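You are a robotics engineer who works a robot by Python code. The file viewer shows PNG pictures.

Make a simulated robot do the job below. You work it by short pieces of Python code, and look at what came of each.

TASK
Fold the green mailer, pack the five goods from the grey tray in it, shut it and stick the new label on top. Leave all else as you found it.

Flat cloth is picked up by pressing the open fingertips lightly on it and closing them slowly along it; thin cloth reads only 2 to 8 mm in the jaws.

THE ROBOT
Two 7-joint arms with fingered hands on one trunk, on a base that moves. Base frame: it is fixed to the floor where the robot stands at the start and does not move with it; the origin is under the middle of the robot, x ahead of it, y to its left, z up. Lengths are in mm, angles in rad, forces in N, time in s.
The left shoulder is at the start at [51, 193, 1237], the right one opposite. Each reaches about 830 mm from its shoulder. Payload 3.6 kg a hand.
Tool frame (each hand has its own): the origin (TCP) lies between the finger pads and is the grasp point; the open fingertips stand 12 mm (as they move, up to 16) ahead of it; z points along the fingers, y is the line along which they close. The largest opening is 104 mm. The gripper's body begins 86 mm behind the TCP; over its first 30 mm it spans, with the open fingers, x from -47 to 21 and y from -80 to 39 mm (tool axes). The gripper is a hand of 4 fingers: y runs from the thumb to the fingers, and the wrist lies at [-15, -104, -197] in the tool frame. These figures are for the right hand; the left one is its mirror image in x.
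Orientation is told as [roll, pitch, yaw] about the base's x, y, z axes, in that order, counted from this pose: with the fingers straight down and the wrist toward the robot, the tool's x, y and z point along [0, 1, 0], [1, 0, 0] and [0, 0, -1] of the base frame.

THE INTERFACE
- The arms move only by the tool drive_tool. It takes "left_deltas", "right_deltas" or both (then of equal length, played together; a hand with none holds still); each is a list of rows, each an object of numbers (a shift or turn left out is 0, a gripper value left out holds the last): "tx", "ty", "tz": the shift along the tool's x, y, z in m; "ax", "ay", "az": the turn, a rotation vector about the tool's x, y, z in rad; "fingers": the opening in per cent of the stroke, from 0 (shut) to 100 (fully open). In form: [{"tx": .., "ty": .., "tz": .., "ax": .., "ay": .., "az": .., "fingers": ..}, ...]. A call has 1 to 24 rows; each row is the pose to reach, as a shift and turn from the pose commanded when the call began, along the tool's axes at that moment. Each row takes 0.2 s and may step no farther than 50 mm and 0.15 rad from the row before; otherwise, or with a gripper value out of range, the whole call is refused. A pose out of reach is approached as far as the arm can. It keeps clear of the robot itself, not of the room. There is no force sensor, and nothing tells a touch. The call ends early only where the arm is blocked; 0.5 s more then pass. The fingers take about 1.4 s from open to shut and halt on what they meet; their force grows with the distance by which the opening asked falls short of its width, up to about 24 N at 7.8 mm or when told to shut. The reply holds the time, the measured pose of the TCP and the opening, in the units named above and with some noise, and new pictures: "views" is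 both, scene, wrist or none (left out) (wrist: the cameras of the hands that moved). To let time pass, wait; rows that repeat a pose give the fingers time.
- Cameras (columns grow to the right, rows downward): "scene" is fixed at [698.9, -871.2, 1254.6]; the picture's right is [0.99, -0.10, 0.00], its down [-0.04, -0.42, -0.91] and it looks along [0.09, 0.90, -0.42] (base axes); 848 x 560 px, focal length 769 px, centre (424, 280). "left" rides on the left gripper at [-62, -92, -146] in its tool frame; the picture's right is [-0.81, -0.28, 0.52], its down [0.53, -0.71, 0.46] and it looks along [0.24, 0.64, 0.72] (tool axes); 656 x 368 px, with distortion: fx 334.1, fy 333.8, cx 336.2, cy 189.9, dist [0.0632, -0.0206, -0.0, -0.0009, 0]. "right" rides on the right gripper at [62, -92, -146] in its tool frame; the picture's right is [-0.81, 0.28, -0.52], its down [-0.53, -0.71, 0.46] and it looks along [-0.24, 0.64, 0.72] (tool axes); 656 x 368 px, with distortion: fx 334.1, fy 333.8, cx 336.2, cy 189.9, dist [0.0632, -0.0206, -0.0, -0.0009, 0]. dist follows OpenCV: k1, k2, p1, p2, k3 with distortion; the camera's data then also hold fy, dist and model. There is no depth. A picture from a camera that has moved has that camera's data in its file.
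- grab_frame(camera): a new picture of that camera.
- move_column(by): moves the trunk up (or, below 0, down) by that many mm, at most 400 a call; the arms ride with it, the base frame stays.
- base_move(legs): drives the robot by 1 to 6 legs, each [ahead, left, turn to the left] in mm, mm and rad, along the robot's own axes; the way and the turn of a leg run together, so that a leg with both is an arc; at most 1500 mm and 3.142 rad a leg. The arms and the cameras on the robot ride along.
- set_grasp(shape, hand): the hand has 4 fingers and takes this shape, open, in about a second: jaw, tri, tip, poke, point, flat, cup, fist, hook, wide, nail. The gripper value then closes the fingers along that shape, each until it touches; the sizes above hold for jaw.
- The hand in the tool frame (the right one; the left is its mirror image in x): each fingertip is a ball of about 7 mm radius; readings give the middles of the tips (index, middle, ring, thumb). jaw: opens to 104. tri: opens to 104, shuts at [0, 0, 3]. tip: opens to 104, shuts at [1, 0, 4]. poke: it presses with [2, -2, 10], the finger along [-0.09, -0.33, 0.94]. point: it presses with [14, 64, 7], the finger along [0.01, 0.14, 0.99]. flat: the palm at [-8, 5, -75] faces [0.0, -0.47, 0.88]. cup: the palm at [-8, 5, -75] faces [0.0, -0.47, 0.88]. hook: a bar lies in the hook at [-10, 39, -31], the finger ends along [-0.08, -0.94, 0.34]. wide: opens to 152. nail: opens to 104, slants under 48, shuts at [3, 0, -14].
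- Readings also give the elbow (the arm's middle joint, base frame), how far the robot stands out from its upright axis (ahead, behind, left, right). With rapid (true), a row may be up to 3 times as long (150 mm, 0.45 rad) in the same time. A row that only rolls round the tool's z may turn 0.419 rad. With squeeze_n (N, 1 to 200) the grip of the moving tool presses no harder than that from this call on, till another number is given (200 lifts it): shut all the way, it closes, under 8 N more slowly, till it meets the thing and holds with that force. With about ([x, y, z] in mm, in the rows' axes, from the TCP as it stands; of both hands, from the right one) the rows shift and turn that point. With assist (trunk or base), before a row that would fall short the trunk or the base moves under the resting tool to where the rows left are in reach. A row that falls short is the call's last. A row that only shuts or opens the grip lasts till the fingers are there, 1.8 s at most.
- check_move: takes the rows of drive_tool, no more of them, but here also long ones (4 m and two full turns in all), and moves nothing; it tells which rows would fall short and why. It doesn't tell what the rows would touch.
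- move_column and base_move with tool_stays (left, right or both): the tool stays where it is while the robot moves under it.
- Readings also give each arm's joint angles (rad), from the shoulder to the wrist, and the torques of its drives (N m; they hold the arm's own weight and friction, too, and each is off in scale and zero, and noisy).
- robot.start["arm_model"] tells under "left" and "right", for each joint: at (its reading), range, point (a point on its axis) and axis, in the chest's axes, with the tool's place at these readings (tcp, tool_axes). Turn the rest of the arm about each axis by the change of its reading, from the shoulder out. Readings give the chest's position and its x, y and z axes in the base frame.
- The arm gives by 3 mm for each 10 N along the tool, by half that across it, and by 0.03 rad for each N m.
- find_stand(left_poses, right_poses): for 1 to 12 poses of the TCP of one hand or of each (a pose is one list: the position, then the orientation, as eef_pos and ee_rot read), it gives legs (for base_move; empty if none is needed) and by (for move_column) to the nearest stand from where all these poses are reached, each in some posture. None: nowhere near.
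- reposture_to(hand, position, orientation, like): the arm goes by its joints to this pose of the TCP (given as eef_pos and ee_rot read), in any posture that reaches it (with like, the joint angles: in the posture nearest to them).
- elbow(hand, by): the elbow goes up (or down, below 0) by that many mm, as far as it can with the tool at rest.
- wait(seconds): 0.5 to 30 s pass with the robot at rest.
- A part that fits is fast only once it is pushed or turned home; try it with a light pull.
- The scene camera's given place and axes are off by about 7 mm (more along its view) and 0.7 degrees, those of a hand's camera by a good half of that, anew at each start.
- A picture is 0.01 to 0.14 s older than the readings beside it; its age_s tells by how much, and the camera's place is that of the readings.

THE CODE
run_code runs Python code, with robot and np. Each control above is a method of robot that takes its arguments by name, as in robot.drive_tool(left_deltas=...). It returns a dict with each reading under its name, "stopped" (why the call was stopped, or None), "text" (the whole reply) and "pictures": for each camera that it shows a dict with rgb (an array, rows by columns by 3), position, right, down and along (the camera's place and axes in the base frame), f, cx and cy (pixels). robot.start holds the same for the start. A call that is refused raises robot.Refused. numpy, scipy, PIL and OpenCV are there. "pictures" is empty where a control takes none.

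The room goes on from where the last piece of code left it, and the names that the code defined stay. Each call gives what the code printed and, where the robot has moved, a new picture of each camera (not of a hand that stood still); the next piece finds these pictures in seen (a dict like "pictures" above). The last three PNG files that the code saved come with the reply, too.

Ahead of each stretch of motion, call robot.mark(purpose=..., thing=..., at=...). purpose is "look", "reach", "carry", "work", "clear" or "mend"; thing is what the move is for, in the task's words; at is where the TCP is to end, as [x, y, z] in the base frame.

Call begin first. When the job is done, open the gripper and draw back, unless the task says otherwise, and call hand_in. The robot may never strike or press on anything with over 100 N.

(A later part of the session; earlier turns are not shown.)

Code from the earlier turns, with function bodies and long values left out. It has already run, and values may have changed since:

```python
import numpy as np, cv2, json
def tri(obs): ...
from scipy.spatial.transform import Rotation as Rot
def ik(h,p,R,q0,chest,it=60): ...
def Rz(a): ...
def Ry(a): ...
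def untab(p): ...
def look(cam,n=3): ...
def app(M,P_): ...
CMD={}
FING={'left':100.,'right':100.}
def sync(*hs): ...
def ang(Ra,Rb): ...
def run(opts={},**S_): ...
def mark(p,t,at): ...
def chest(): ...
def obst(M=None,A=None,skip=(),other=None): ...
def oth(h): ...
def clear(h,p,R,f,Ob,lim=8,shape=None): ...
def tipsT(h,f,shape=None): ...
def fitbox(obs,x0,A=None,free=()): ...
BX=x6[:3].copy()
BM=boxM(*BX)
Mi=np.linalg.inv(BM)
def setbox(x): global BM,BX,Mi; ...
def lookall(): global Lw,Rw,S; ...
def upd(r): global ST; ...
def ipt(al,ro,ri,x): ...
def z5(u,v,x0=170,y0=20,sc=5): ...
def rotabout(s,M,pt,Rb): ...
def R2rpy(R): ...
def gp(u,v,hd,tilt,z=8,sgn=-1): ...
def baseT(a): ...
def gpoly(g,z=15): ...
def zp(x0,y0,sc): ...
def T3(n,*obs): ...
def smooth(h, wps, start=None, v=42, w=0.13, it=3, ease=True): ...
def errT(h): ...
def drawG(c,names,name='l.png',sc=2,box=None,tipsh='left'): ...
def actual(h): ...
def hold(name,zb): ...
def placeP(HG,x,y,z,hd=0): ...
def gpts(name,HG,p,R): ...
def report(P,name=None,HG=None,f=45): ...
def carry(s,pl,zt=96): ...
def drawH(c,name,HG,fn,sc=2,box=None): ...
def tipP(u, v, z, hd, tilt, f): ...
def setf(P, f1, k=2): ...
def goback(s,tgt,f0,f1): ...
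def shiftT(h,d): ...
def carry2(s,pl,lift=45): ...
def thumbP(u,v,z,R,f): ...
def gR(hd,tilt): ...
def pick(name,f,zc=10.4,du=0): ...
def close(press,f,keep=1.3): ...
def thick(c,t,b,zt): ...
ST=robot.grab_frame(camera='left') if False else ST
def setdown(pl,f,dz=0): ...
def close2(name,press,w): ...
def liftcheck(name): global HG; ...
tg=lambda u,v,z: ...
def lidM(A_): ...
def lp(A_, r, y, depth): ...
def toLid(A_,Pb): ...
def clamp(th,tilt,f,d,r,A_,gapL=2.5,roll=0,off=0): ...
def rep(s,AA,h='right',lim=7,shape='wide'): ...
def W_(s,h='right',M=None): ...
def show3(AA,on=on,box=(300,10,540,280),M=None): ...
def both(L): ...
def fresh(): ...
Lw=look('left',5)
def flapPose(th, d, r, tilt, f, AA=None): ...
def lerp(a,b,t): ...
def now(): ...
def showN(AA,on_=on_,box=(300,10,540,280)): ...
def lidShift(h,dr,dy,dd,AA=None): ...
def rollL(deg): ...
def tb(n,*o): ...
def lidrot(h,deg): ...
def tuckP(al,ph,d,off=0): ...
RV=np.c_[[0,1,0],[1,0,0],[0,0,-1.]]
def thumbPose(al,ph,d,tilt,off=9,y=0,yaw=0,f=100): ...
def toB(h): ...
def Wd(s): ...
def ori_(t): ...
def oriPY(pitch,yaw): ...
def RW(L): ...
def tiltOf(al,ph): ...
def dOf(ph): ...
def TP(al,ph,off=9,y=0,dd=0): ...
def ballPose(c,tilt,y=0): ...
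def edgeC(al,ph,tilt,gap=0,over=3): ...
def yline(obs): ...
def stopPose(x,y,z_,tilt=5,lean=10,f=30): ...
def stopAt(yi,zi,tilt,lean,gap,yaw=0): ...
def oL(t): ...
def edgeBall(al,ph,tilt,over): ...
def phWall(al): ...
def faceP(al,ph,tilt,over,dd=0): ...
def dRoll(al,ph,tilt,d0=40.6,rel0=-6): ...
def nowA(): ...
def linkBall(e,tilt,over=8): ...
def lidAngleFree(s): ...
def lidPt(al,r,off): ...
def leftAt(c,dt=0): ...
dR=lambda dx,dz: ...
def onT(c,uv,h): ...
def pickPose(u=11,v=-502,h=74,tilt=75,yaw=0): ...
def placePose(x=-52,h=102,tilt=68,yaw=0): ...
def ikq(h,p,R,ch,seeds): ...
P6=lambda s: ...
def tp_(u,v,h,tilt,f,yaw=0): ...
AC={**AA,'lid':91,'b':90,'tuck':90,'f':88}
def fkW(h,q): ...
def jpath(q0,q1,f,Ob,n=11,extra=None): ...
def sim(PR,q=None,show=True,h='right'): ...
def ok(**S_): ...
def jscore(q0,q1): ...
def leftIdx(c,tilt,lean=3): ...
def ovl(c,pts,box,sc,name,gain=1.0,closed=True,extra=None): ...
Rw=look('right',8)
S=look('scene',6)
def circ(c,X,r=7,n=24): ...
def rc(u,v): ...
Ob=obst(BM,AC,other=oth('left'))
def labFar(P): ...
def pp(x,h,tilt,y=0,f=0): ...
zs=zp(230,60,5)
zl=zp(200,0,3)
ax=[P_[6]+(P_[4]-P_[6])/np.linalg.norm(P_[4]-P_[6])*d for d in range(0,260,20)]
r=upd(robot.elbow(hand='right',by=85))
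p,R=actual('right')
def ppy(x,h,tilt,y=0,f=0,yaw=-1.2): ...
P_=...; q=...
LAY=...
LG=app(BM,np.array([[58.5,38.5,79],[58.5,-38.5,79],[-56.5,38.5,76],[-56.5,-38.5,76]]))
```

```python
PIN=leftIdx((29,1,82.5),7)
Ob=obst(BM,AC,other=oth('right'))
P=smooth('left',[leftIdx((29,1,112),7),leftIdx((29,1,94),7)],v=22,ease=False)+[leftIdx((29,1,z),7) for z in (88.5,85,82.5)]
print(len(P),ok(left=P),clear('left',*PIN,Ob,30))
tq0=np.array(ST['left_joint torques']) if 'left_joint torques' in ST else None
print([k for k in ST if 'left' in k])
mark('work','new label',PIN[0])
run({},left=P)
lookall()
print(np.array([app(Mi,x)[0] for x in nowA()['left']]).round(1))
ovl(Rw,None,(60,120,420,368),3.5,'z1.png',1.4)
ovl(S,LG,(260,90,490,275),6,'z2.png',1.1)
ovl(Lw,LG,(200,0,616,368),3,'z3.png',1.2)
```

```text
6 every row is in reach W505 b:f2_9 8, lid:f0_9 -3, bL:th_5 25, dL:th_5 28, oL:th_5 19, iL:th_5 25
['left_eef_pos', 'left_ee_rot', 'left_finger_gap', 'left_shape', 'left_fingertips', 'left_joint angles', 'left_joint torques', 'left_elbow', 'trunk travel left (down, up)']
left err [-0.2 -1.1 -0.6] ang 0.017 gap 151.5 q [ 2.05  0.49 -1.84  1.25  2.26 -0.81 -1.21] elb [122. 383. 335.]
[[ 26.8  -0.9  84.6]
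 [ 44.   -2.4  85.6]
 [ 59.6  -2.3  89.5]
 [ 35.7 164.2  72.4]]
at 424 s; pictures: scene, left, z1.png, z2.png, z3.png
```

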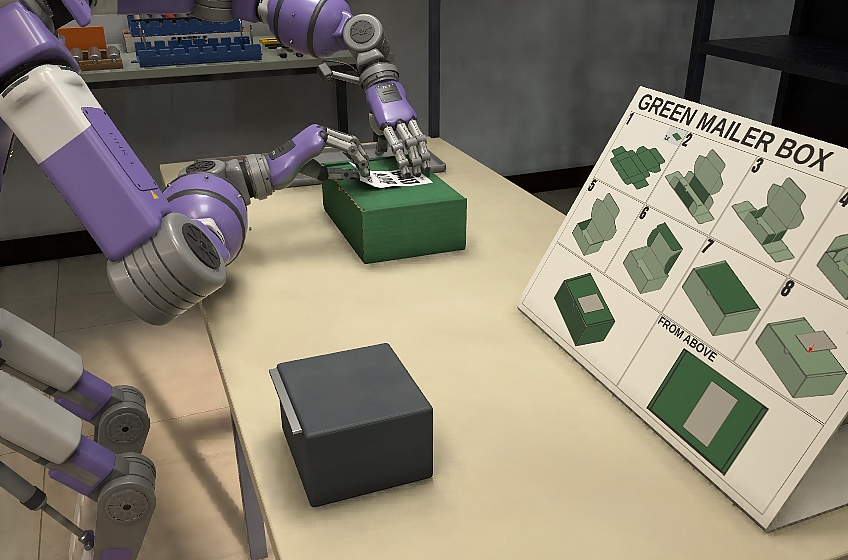

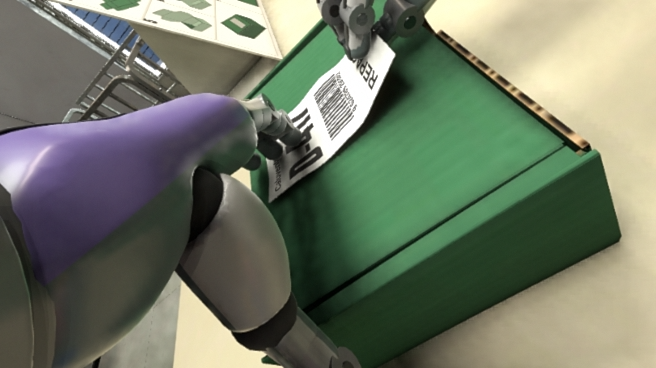

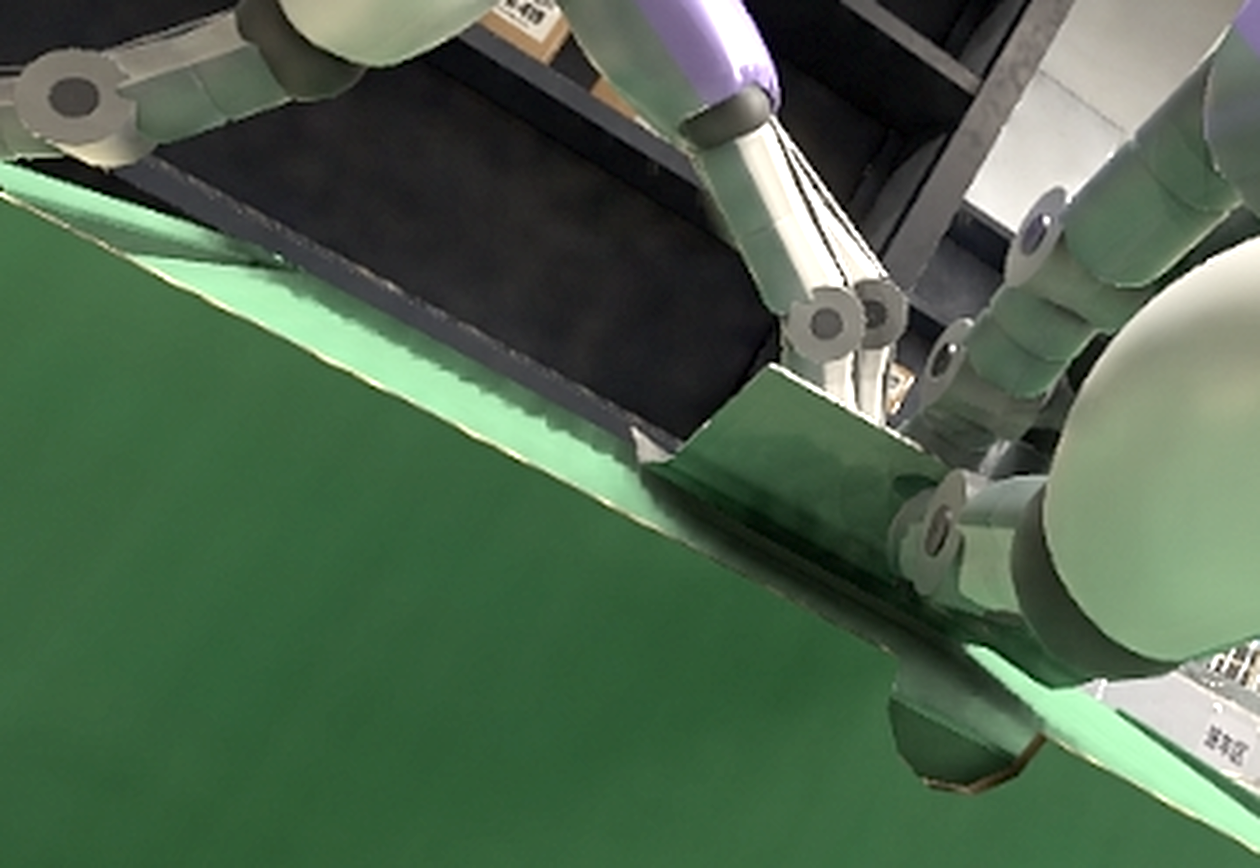

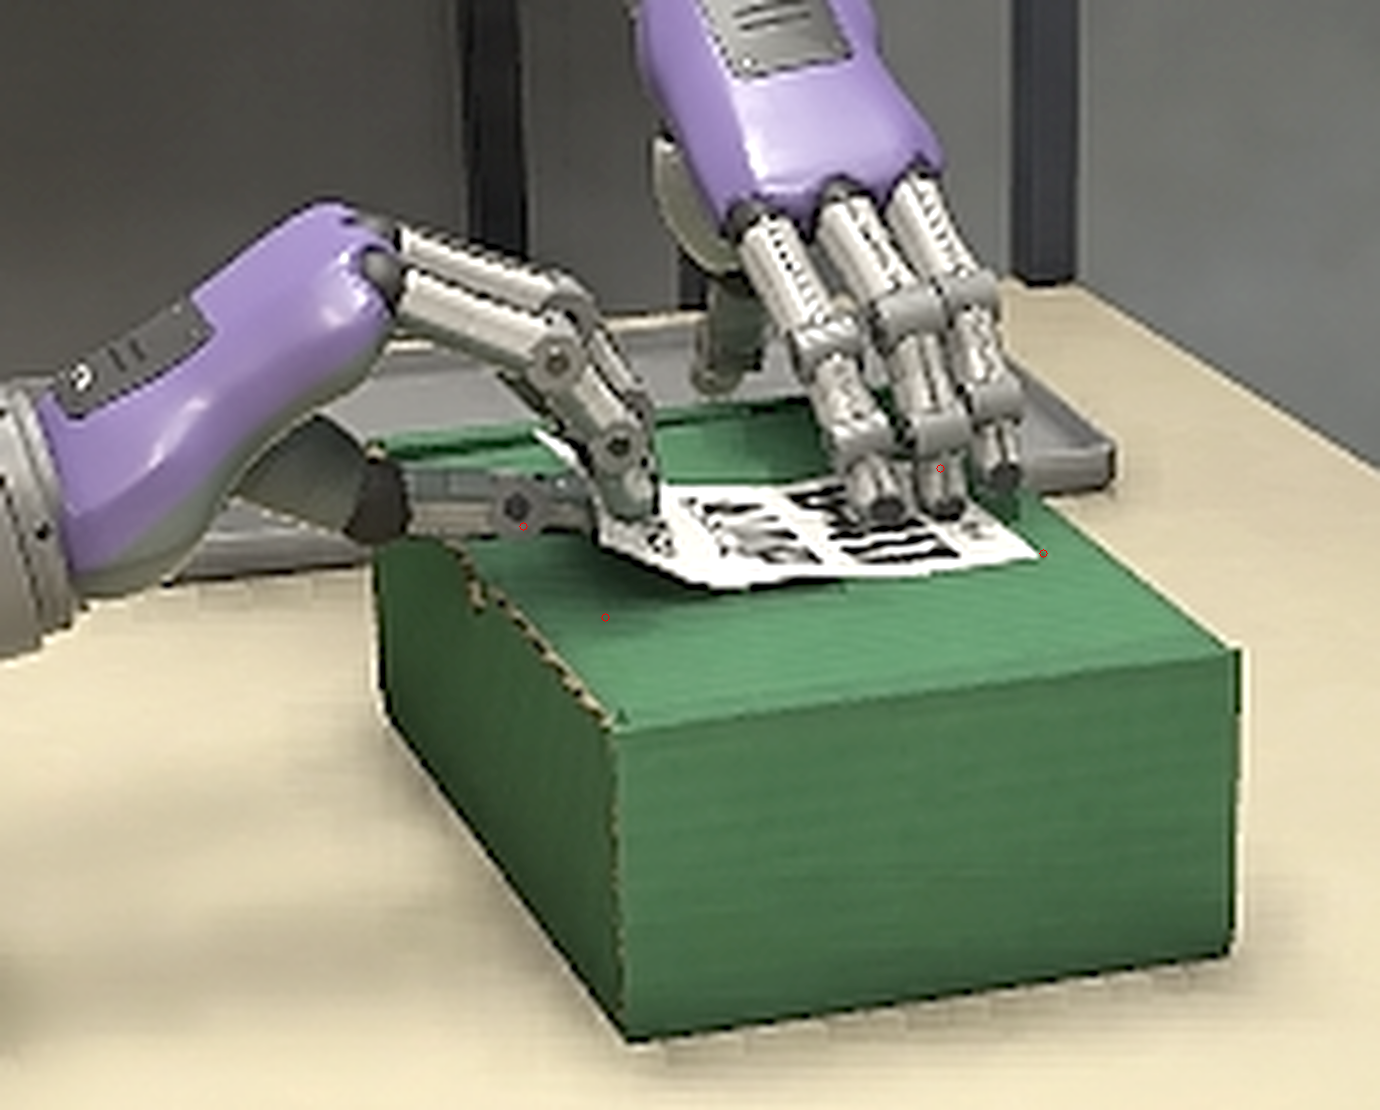

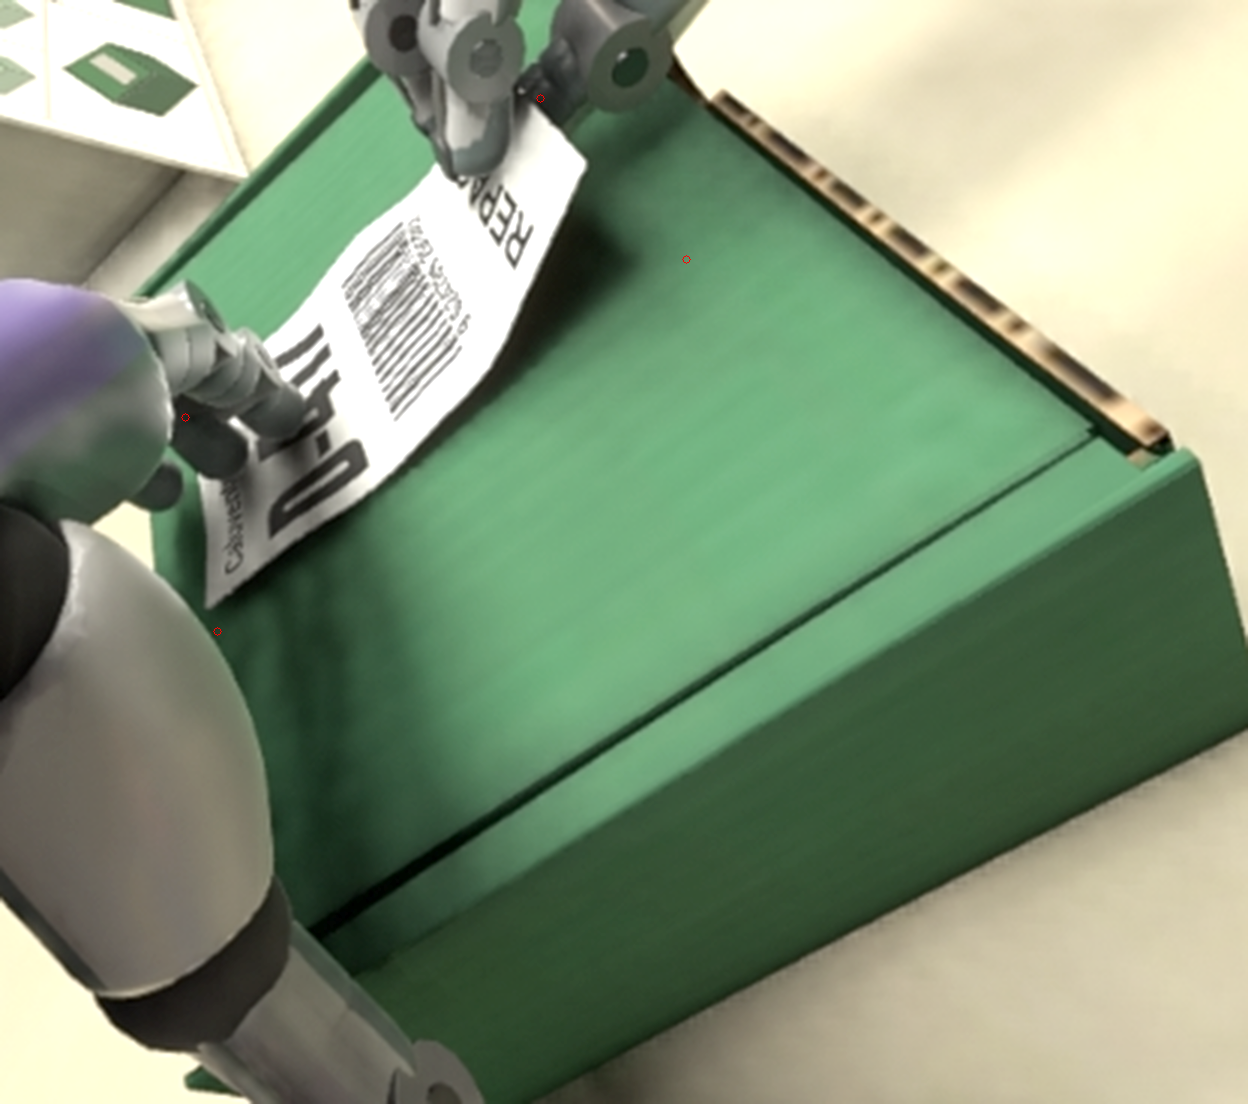

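```python
REL=[ppy(-45,103,63,f=7),ppy(-45.5,103.5,63,f=7),ppy(-53,103.5,63,f=8),ppy(-65,104.5,63,f=9),ppy(-80,109,63,f=11)]
REL+=smooth('right',[ppy(-110,130,60,y=-15,f=20),ppy(-135,175,52,y=-70,f=30)],start=REL[-1],v=28)
print(len(REL),ok(right=REL))
Ob=obst(BM,AC,other=oth('left'))
for s in REL: print(clear('right',*s,Ob,15))
mark('clear','new label',REL[-1][0])
run({},right=REL)
lookall()
print(np.array([app(Mi,x)[0] for x in nowA()['left']]).round(1))
ovl(Rw,None,(0,60,420,368),3,'z1.png',1.4)
ovl(S,LG,(260,90,490,275),6,'z2.png',1.1)
ovl(Lw,LG,(200,0,616,368),3,'z3.png',1.2)
```

```text
11 right hand would fall short: row 9, 10, 11 (row 9: joint 4 at its end (1 is at the shoulder); short by 10.0 mm and 0.017 rad; the last pose is in reac
W333 f:th_6 5, lid:th_9 5, tuck:th_6 6
W332 f:th_6 5, lid:th_9 6, tuck:th_6 7
W329 f:th_6 4, lid:th_9 5, tuck:th_7 6
W323 f:th_8 4, lid:th_9 6, tuck:th_9 6
W313 f:th_9 8, lid:th_9 14, tuck:th_9 14
W299 
W271 
W240 
W210 
W179 
W166 
EXTRA {'right hand out of reach, approached as far as the arm can': 'row 9 (row 9: joint 4 at its end (1 is at the shoulder); short by 9.0 mm and 0.017 rad)'}
TEXT ['right hand out of reach, approached as far as the arm can: row 9 (row 9: joint 4 at its end (1 is at the shoulder); short by 9.0 mm and 0.017 rad)']
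right err [ 15.1  29.8 -25.9] ang 0.082 gap 43.1 q [ 0.9   0.72 -1.32  2.51 -1.07 -1.55  1.3 ] elb [ -62. -310.  121.]
[[ 26.2  -1.2  83.8]
 [ 43.7  -1.7  84.7]
 [ 58.9  -2.7  89.6]
 [ 35.6 163.9  72.2]]
at 426 s; pictures: scene, right, z1.png, z2.png, z3.png
```

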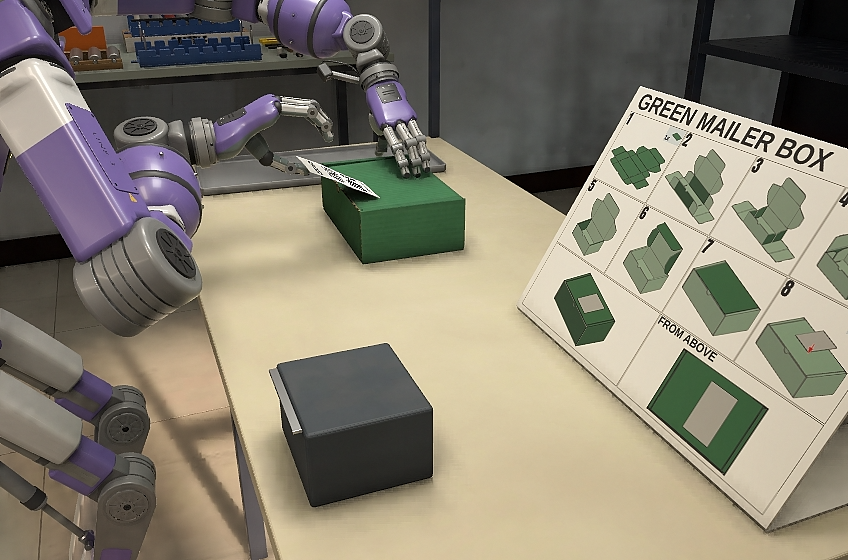

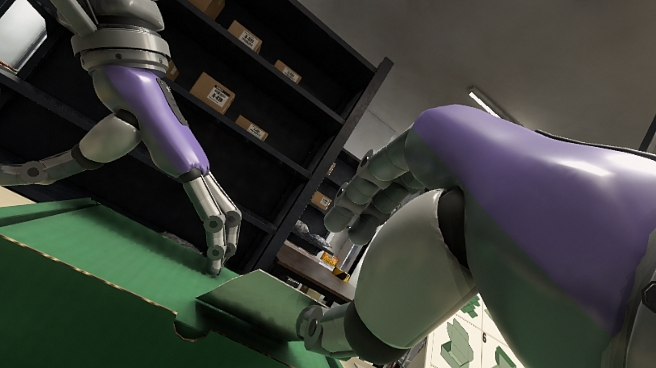

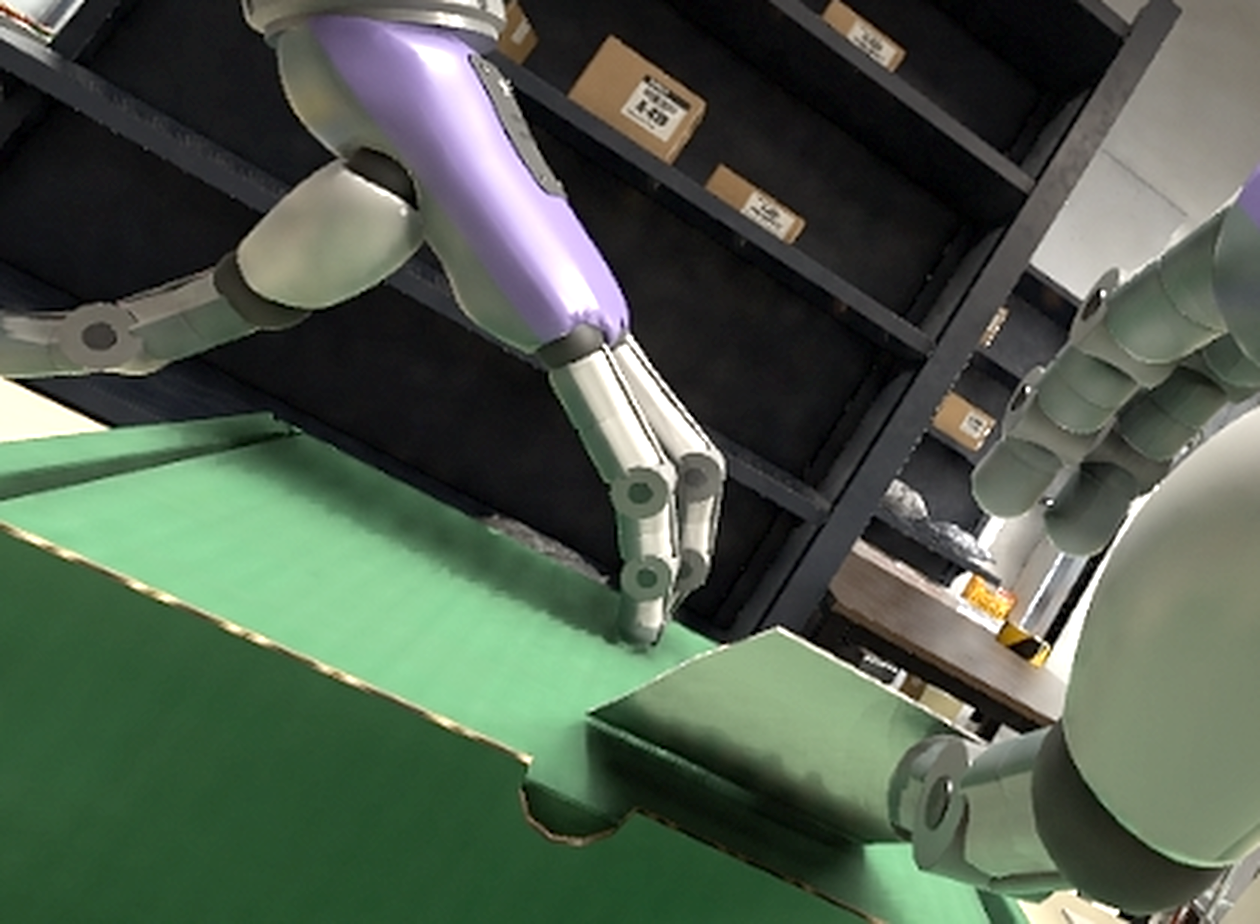

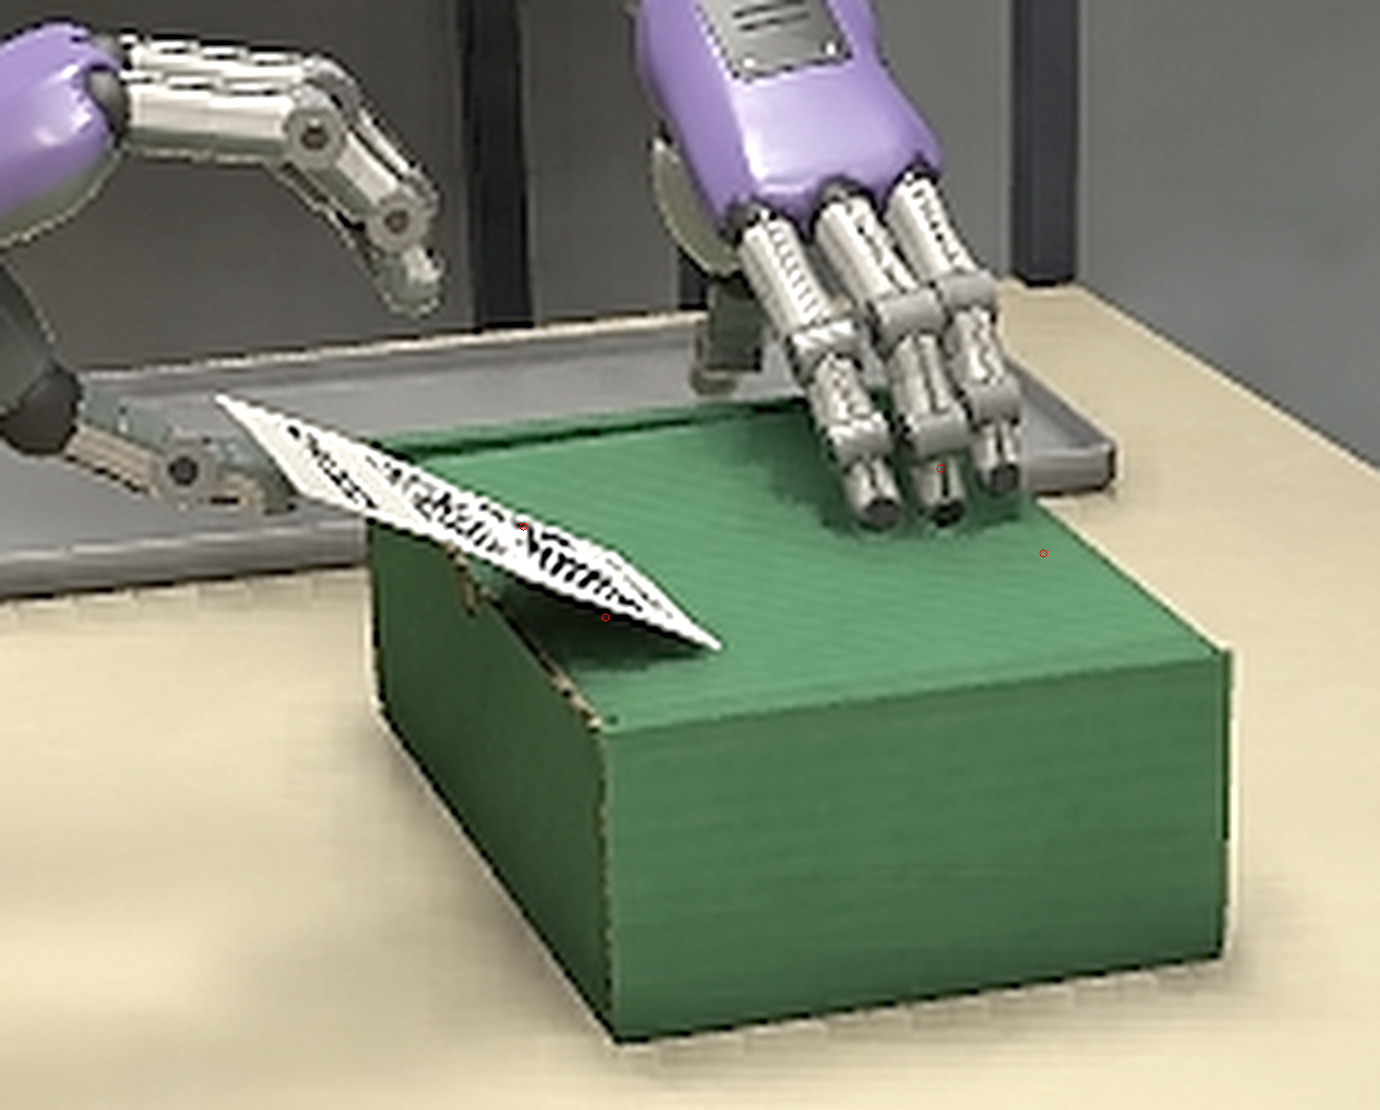

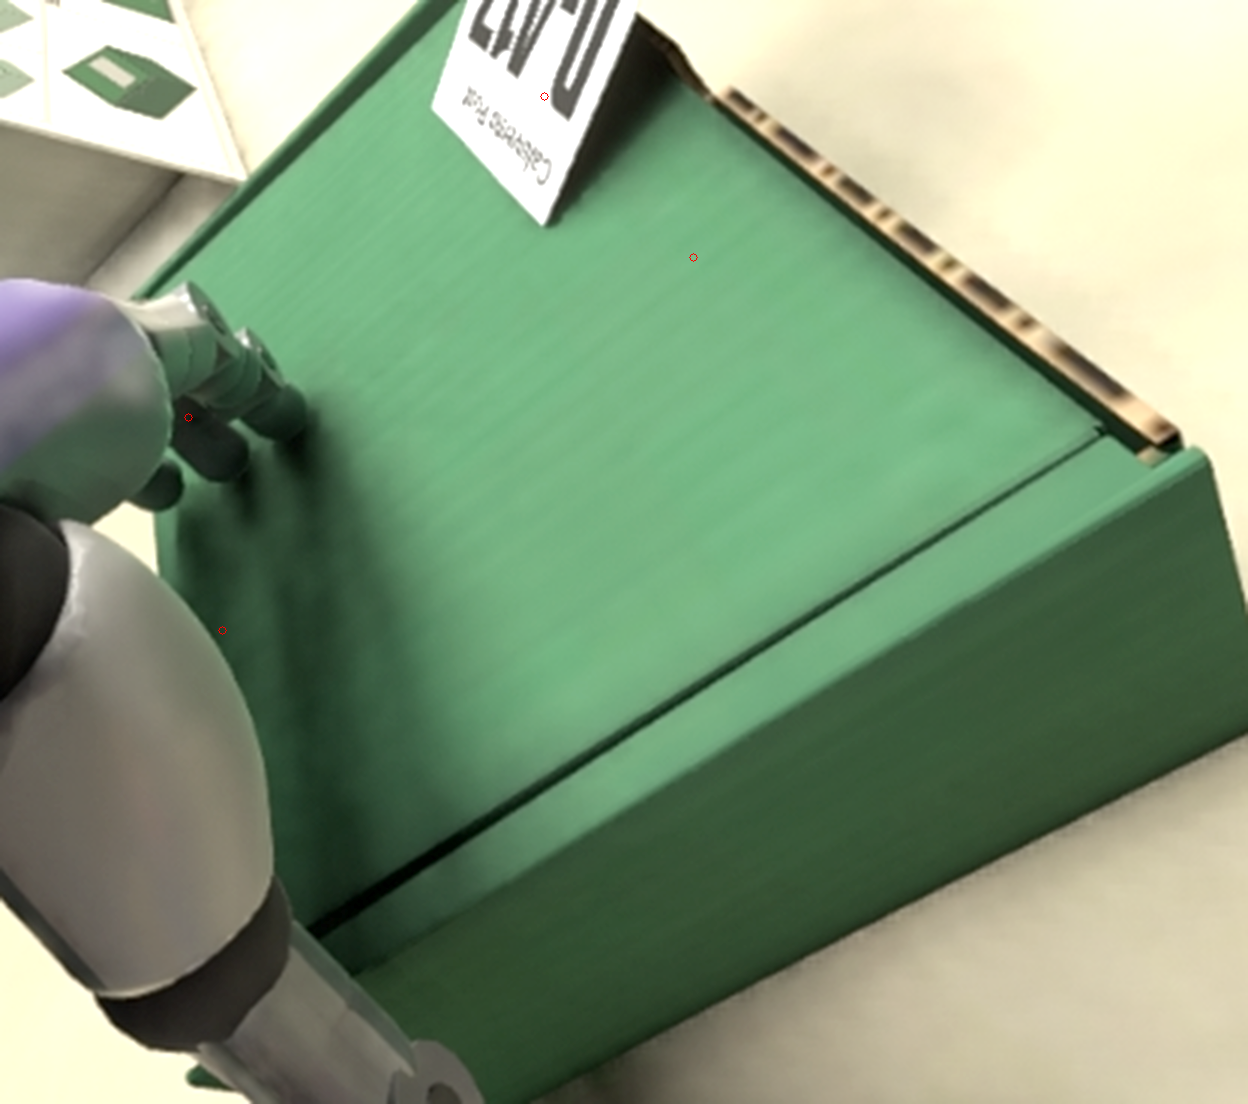

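```python
sync('right');FING['right']=43.1/1.52
p,R=actual('right');print(app(Mi,p).round(1),Rot.from_matrix(BM[:3,:3].T@R@RV.T).as_euler('ZYX',degrees=True).round(1))
print(np.array([app(Mi,x)[0] for x in nowA()['right']]).round(1))
Rw=look('right',8);S=look('scene',8);Lw=look('left',6)
zr=zp(0,60,3);zs=zp(260,90,6);zl=zp(200,0,3)
for n,o in [('FR',[(S,*zs(720,648)),(Lw,*zl(432,105))]),('FL',[rc(588,714),(Lw,*zl(545,225)),(S,*zs(612,548))]),('NL',[rc(778,628),(S,*zs(216,396))])]:
    X,e=tri(o);print(n,app(Mi,X)[0].round(1),e)
ovl(Rw,None,(180,245,380,368),7,'z1.png',2.2)
ovl(S,None,(265,130,395,210),11,'z2.png',1.1)
```

```text
[[-120.6  -39.8  149.1]] [ -1.  -56.7  -0.5]
[[-103.   -33.6  169.1]
 [-102.4  -51.3  170.1]
 [-106.6  -67.8  172.1]
 [-136.2  -38.5  122.1]]
FR [-36.6 -72.1  77. ] [0.9, 0.9]
FL [-41.2   4.7  79.4] [1.2, 0.9, 1.2]
NL [-141.5   -2.8  131.7] [0.9, 0.9]
at 426 s; pictures: scene, z1.png, z2.png
```

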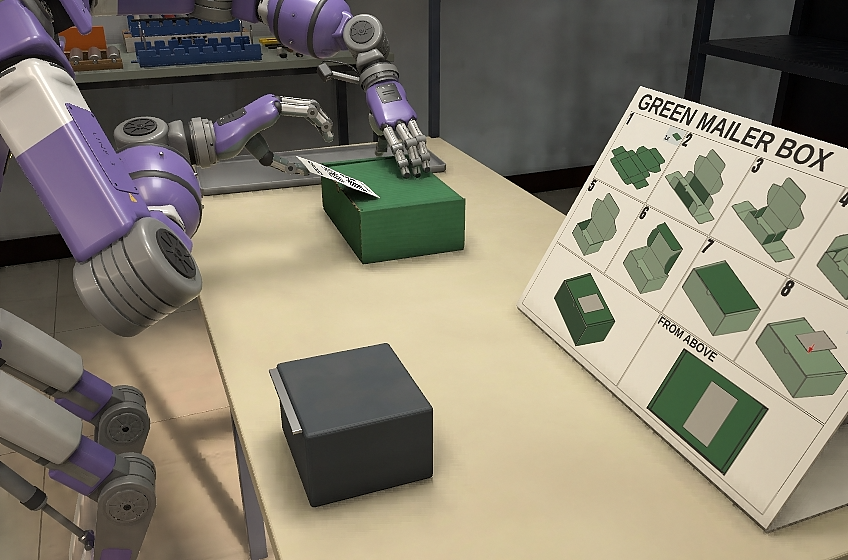

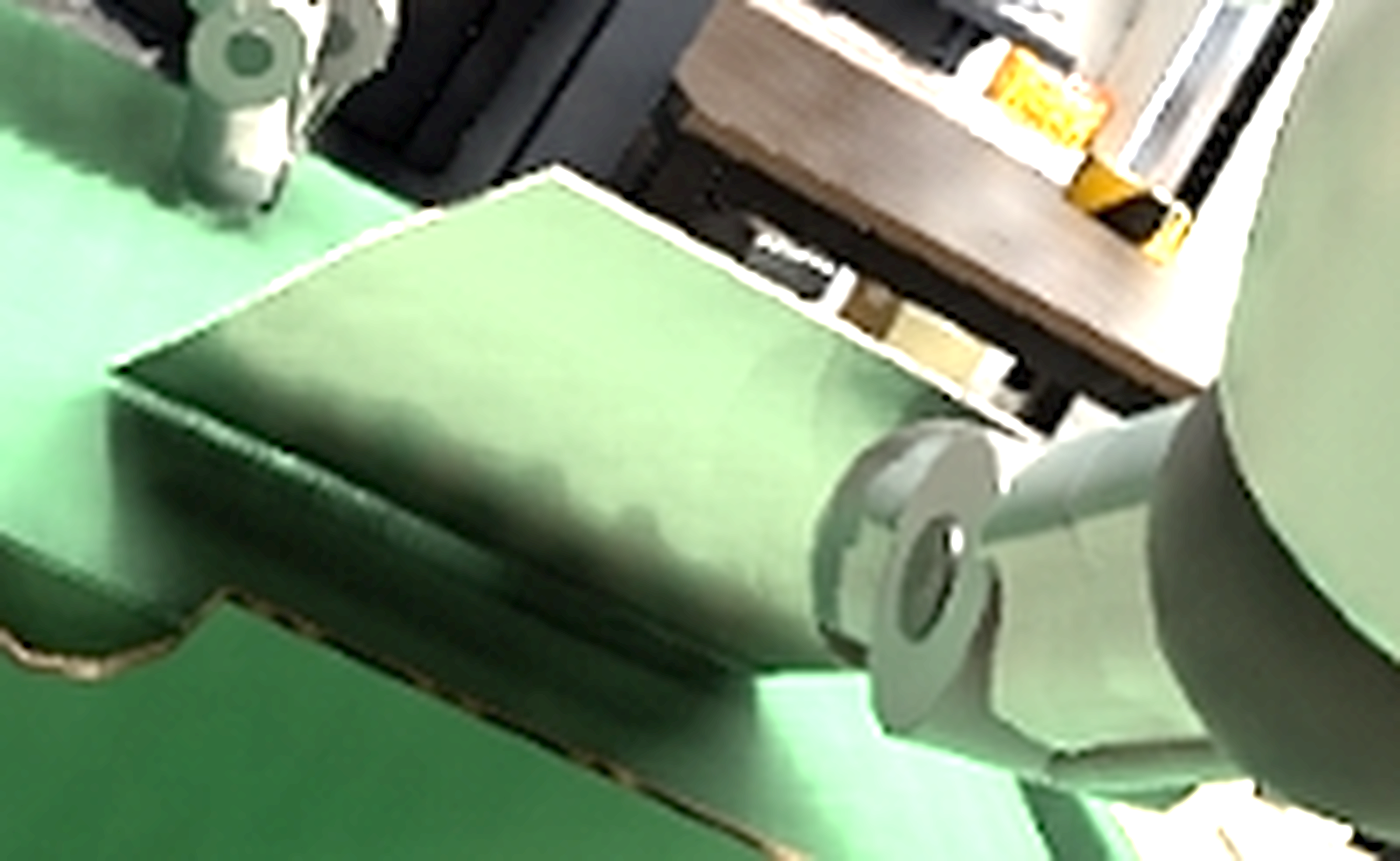

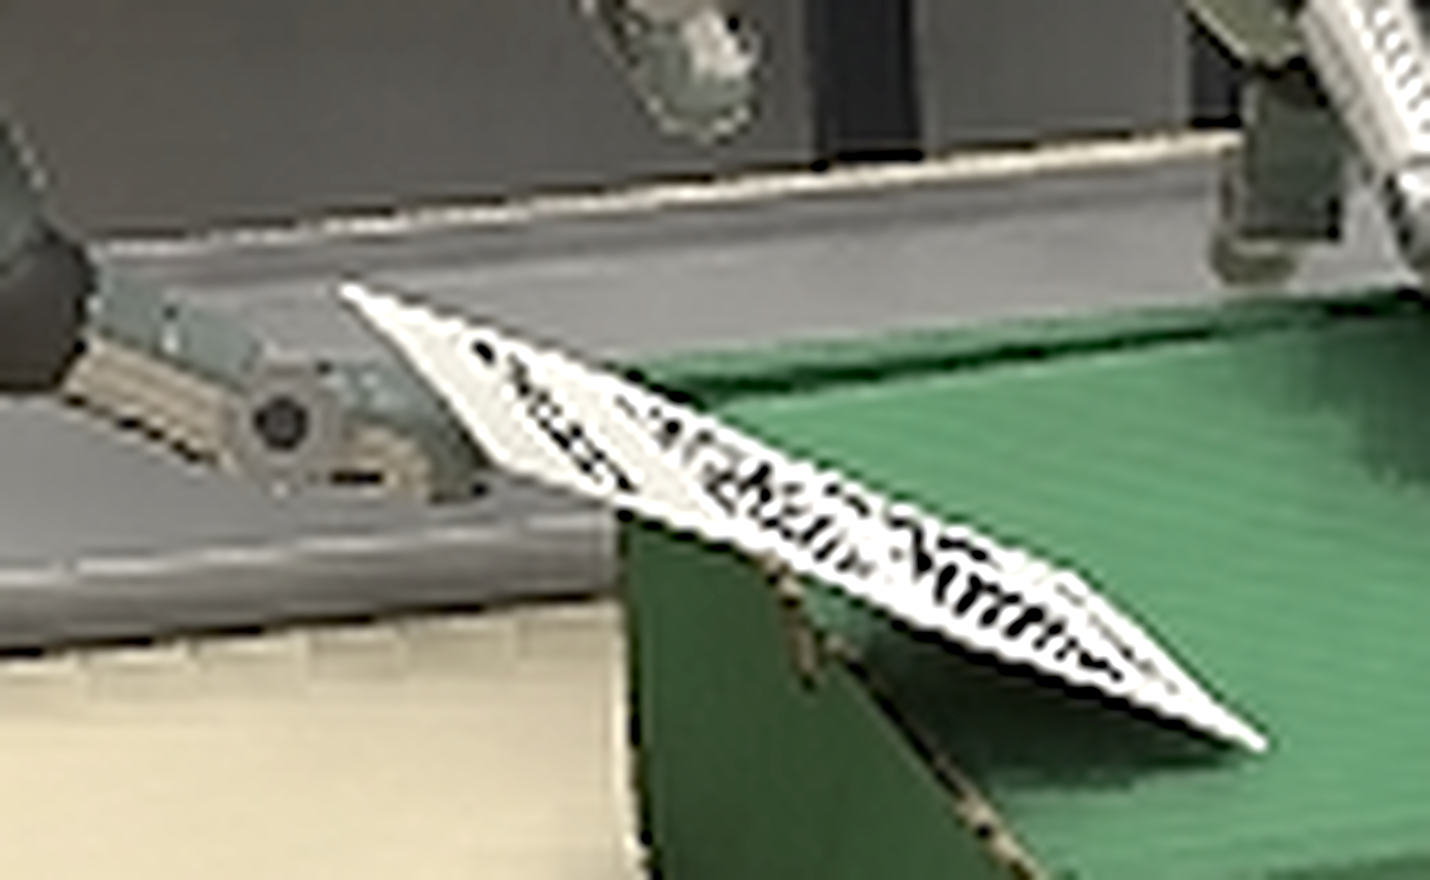

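```python
print(robot.check_move(right_deltas=[dict(tx=0.)])['text'][:300])
print(robot.check_move(right_deltas=[dict(tz=-0.004)])['text'][:300])
print(robot.check_move(right_deltas=[dict(tz=0.004)])['text'][:300])
zs=zp(260,90,6);zl=zp(200,0,3)
obs=[(Lw,zl(1208,455),None,(-78,121.5,78)),(Lw,zl(185,1078),None,(78,121.5,78)),
     (S,zs(1231,653),None,(78,-121.5,78)),(S,zs(1223,957),None,(78,-121.5,0)),(S,zs(617,1045),None,(-78,-121.5,0)),(S,zs(606,733),None,(-78,-121.5,78)),(S,zs(366,442),None,(-78,121.5,78))]
x=fitbox(obs,BX,AC);print(BX)
for f in (28,21,14,7,0):
    s=ppy(0,0,57,f=f);print(f,(tipsT('right',f,'wide')@s[1].T@BM[:3,:3]).round(1).tolist())
```

```text
every row is in reach
right fingertips at the last pose, as now bent (base frame): [[669.0, 199.0, 970.0], [674.0, 182.0, 971.0], [674.0, 165.0, 973.0], [638.0, 186.0, 923.0]]
right hand would fall short: row 1 (row 1: joint 4 at its end (1 is at the shoulder); short by 3.0 mm and 0.0 rad; the last pose is in reach with the trunk moved by 50.0 mm; with assist the robot looks for a place from which the rows are in reach)
right fingertips at the last pose, as now bent (base
every row is in reach
right fingertips at the last pose, as now bent (base frame): [[673.0, 200.0, 968.0], [677.0, 183.0, 969.0], [678.0, 166.0, 971.0], [641.0, 187.0, 920.0]]
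[309.2  12.8  -1.8] {} median 0.4 bad [(None, (78, 121.5, 78), 5)]
[310.89819804  14.18050746  -1.32368999]
28 [[18.7, 5.6, 21.7], [18.6, -11.4, 21.7], [15.4, -27.7, 24.6], [-13.8, 0.3, -26.0]]
21 [[15.9, 5.7, 17.2], [15.7, -11.3, 17.2], [12.5, -27.6, 20.1], [-10.8, 0.2, -21.6]]
14 [[13.0, 5.7, 12.7], [12.8, -11.3, 12.7], [9.6, -27.4, 15.6], [-7.8, 0.2, -17.2]]
7 [[10.1, 5.8, 8.2], [9.9, -11.2, 8.2], [6.7, -27.2, 11.2], [-4.8, 0.1, -12.7]]
0 [[7.3, 5.8, 3.7], [6.9, -11.1, 3.7], [3.8, -27.1, 6.7], [-1.8, 0.0, -8.3]]
at 426 s; pictures: scene
```

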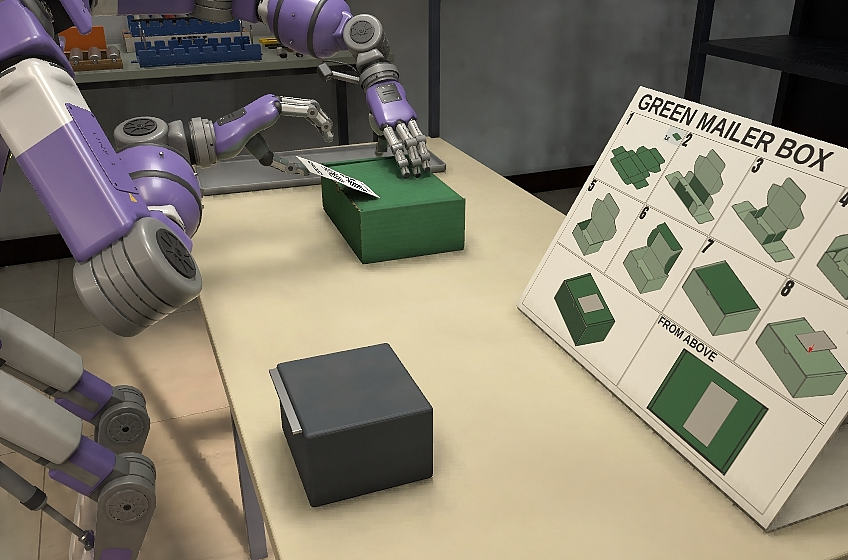

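```python
pold=CMD['right'][0].copy();setbox(x)
c0=app(Mi,pold)[0];print(c0)
RG=[ppy(c0[0]+1,c0[2]-4,57,y=c0[1],f=21,yaw=-.6),ppy(c0[0]+2,c0[2]-8.5,57,y=c0[1],f=14,yaw=-.6),ppy(c0[0]+3,c0[2]-13,57,y=c0[1],f=7,yaw=-.6),ppy(c0[0]+3,c0[2]-16,57,y=c0[1],f=0,yaw=-.6)]
o=ok(right=RG);print(o)
if o.startswith('every'):
    mark('mend','new label',RG[-1][0])
    run(dict(squeeze_n=5),right=RG)
    lookall()
    print(np.array([app(Mi,x)[0] for x in nowA()['right']]).round(1))
    ovl(Rw,None,(160,190,400,368),6,'z1.png',2.0)
    ovl(S,None,(260,90,490,275),6,'z2.png',1.1)
    ovl(Lw,None,(200,0,616,368),3,'z3.png',1.2)
```

```text
[-118.56985164  -39.26477906  149.06899572]
every row is in reach
right err [-0.4  0.5 -1.2] ang 0.006 gap 3.4 q [ 0.88  0.74 -1.33  2.45 -1.1  -1.51  1.38] elb [ -71. -314.  122.]
[[-108.7  -32.7  133.9]
 [-109.6  -48.9  134.8]
 [-113.   -66.7  136.8]
 [-117.5  -38.7  123.9]]
at 428 s; pictures: scene, right, z1.png, z2.png, z3.png
```

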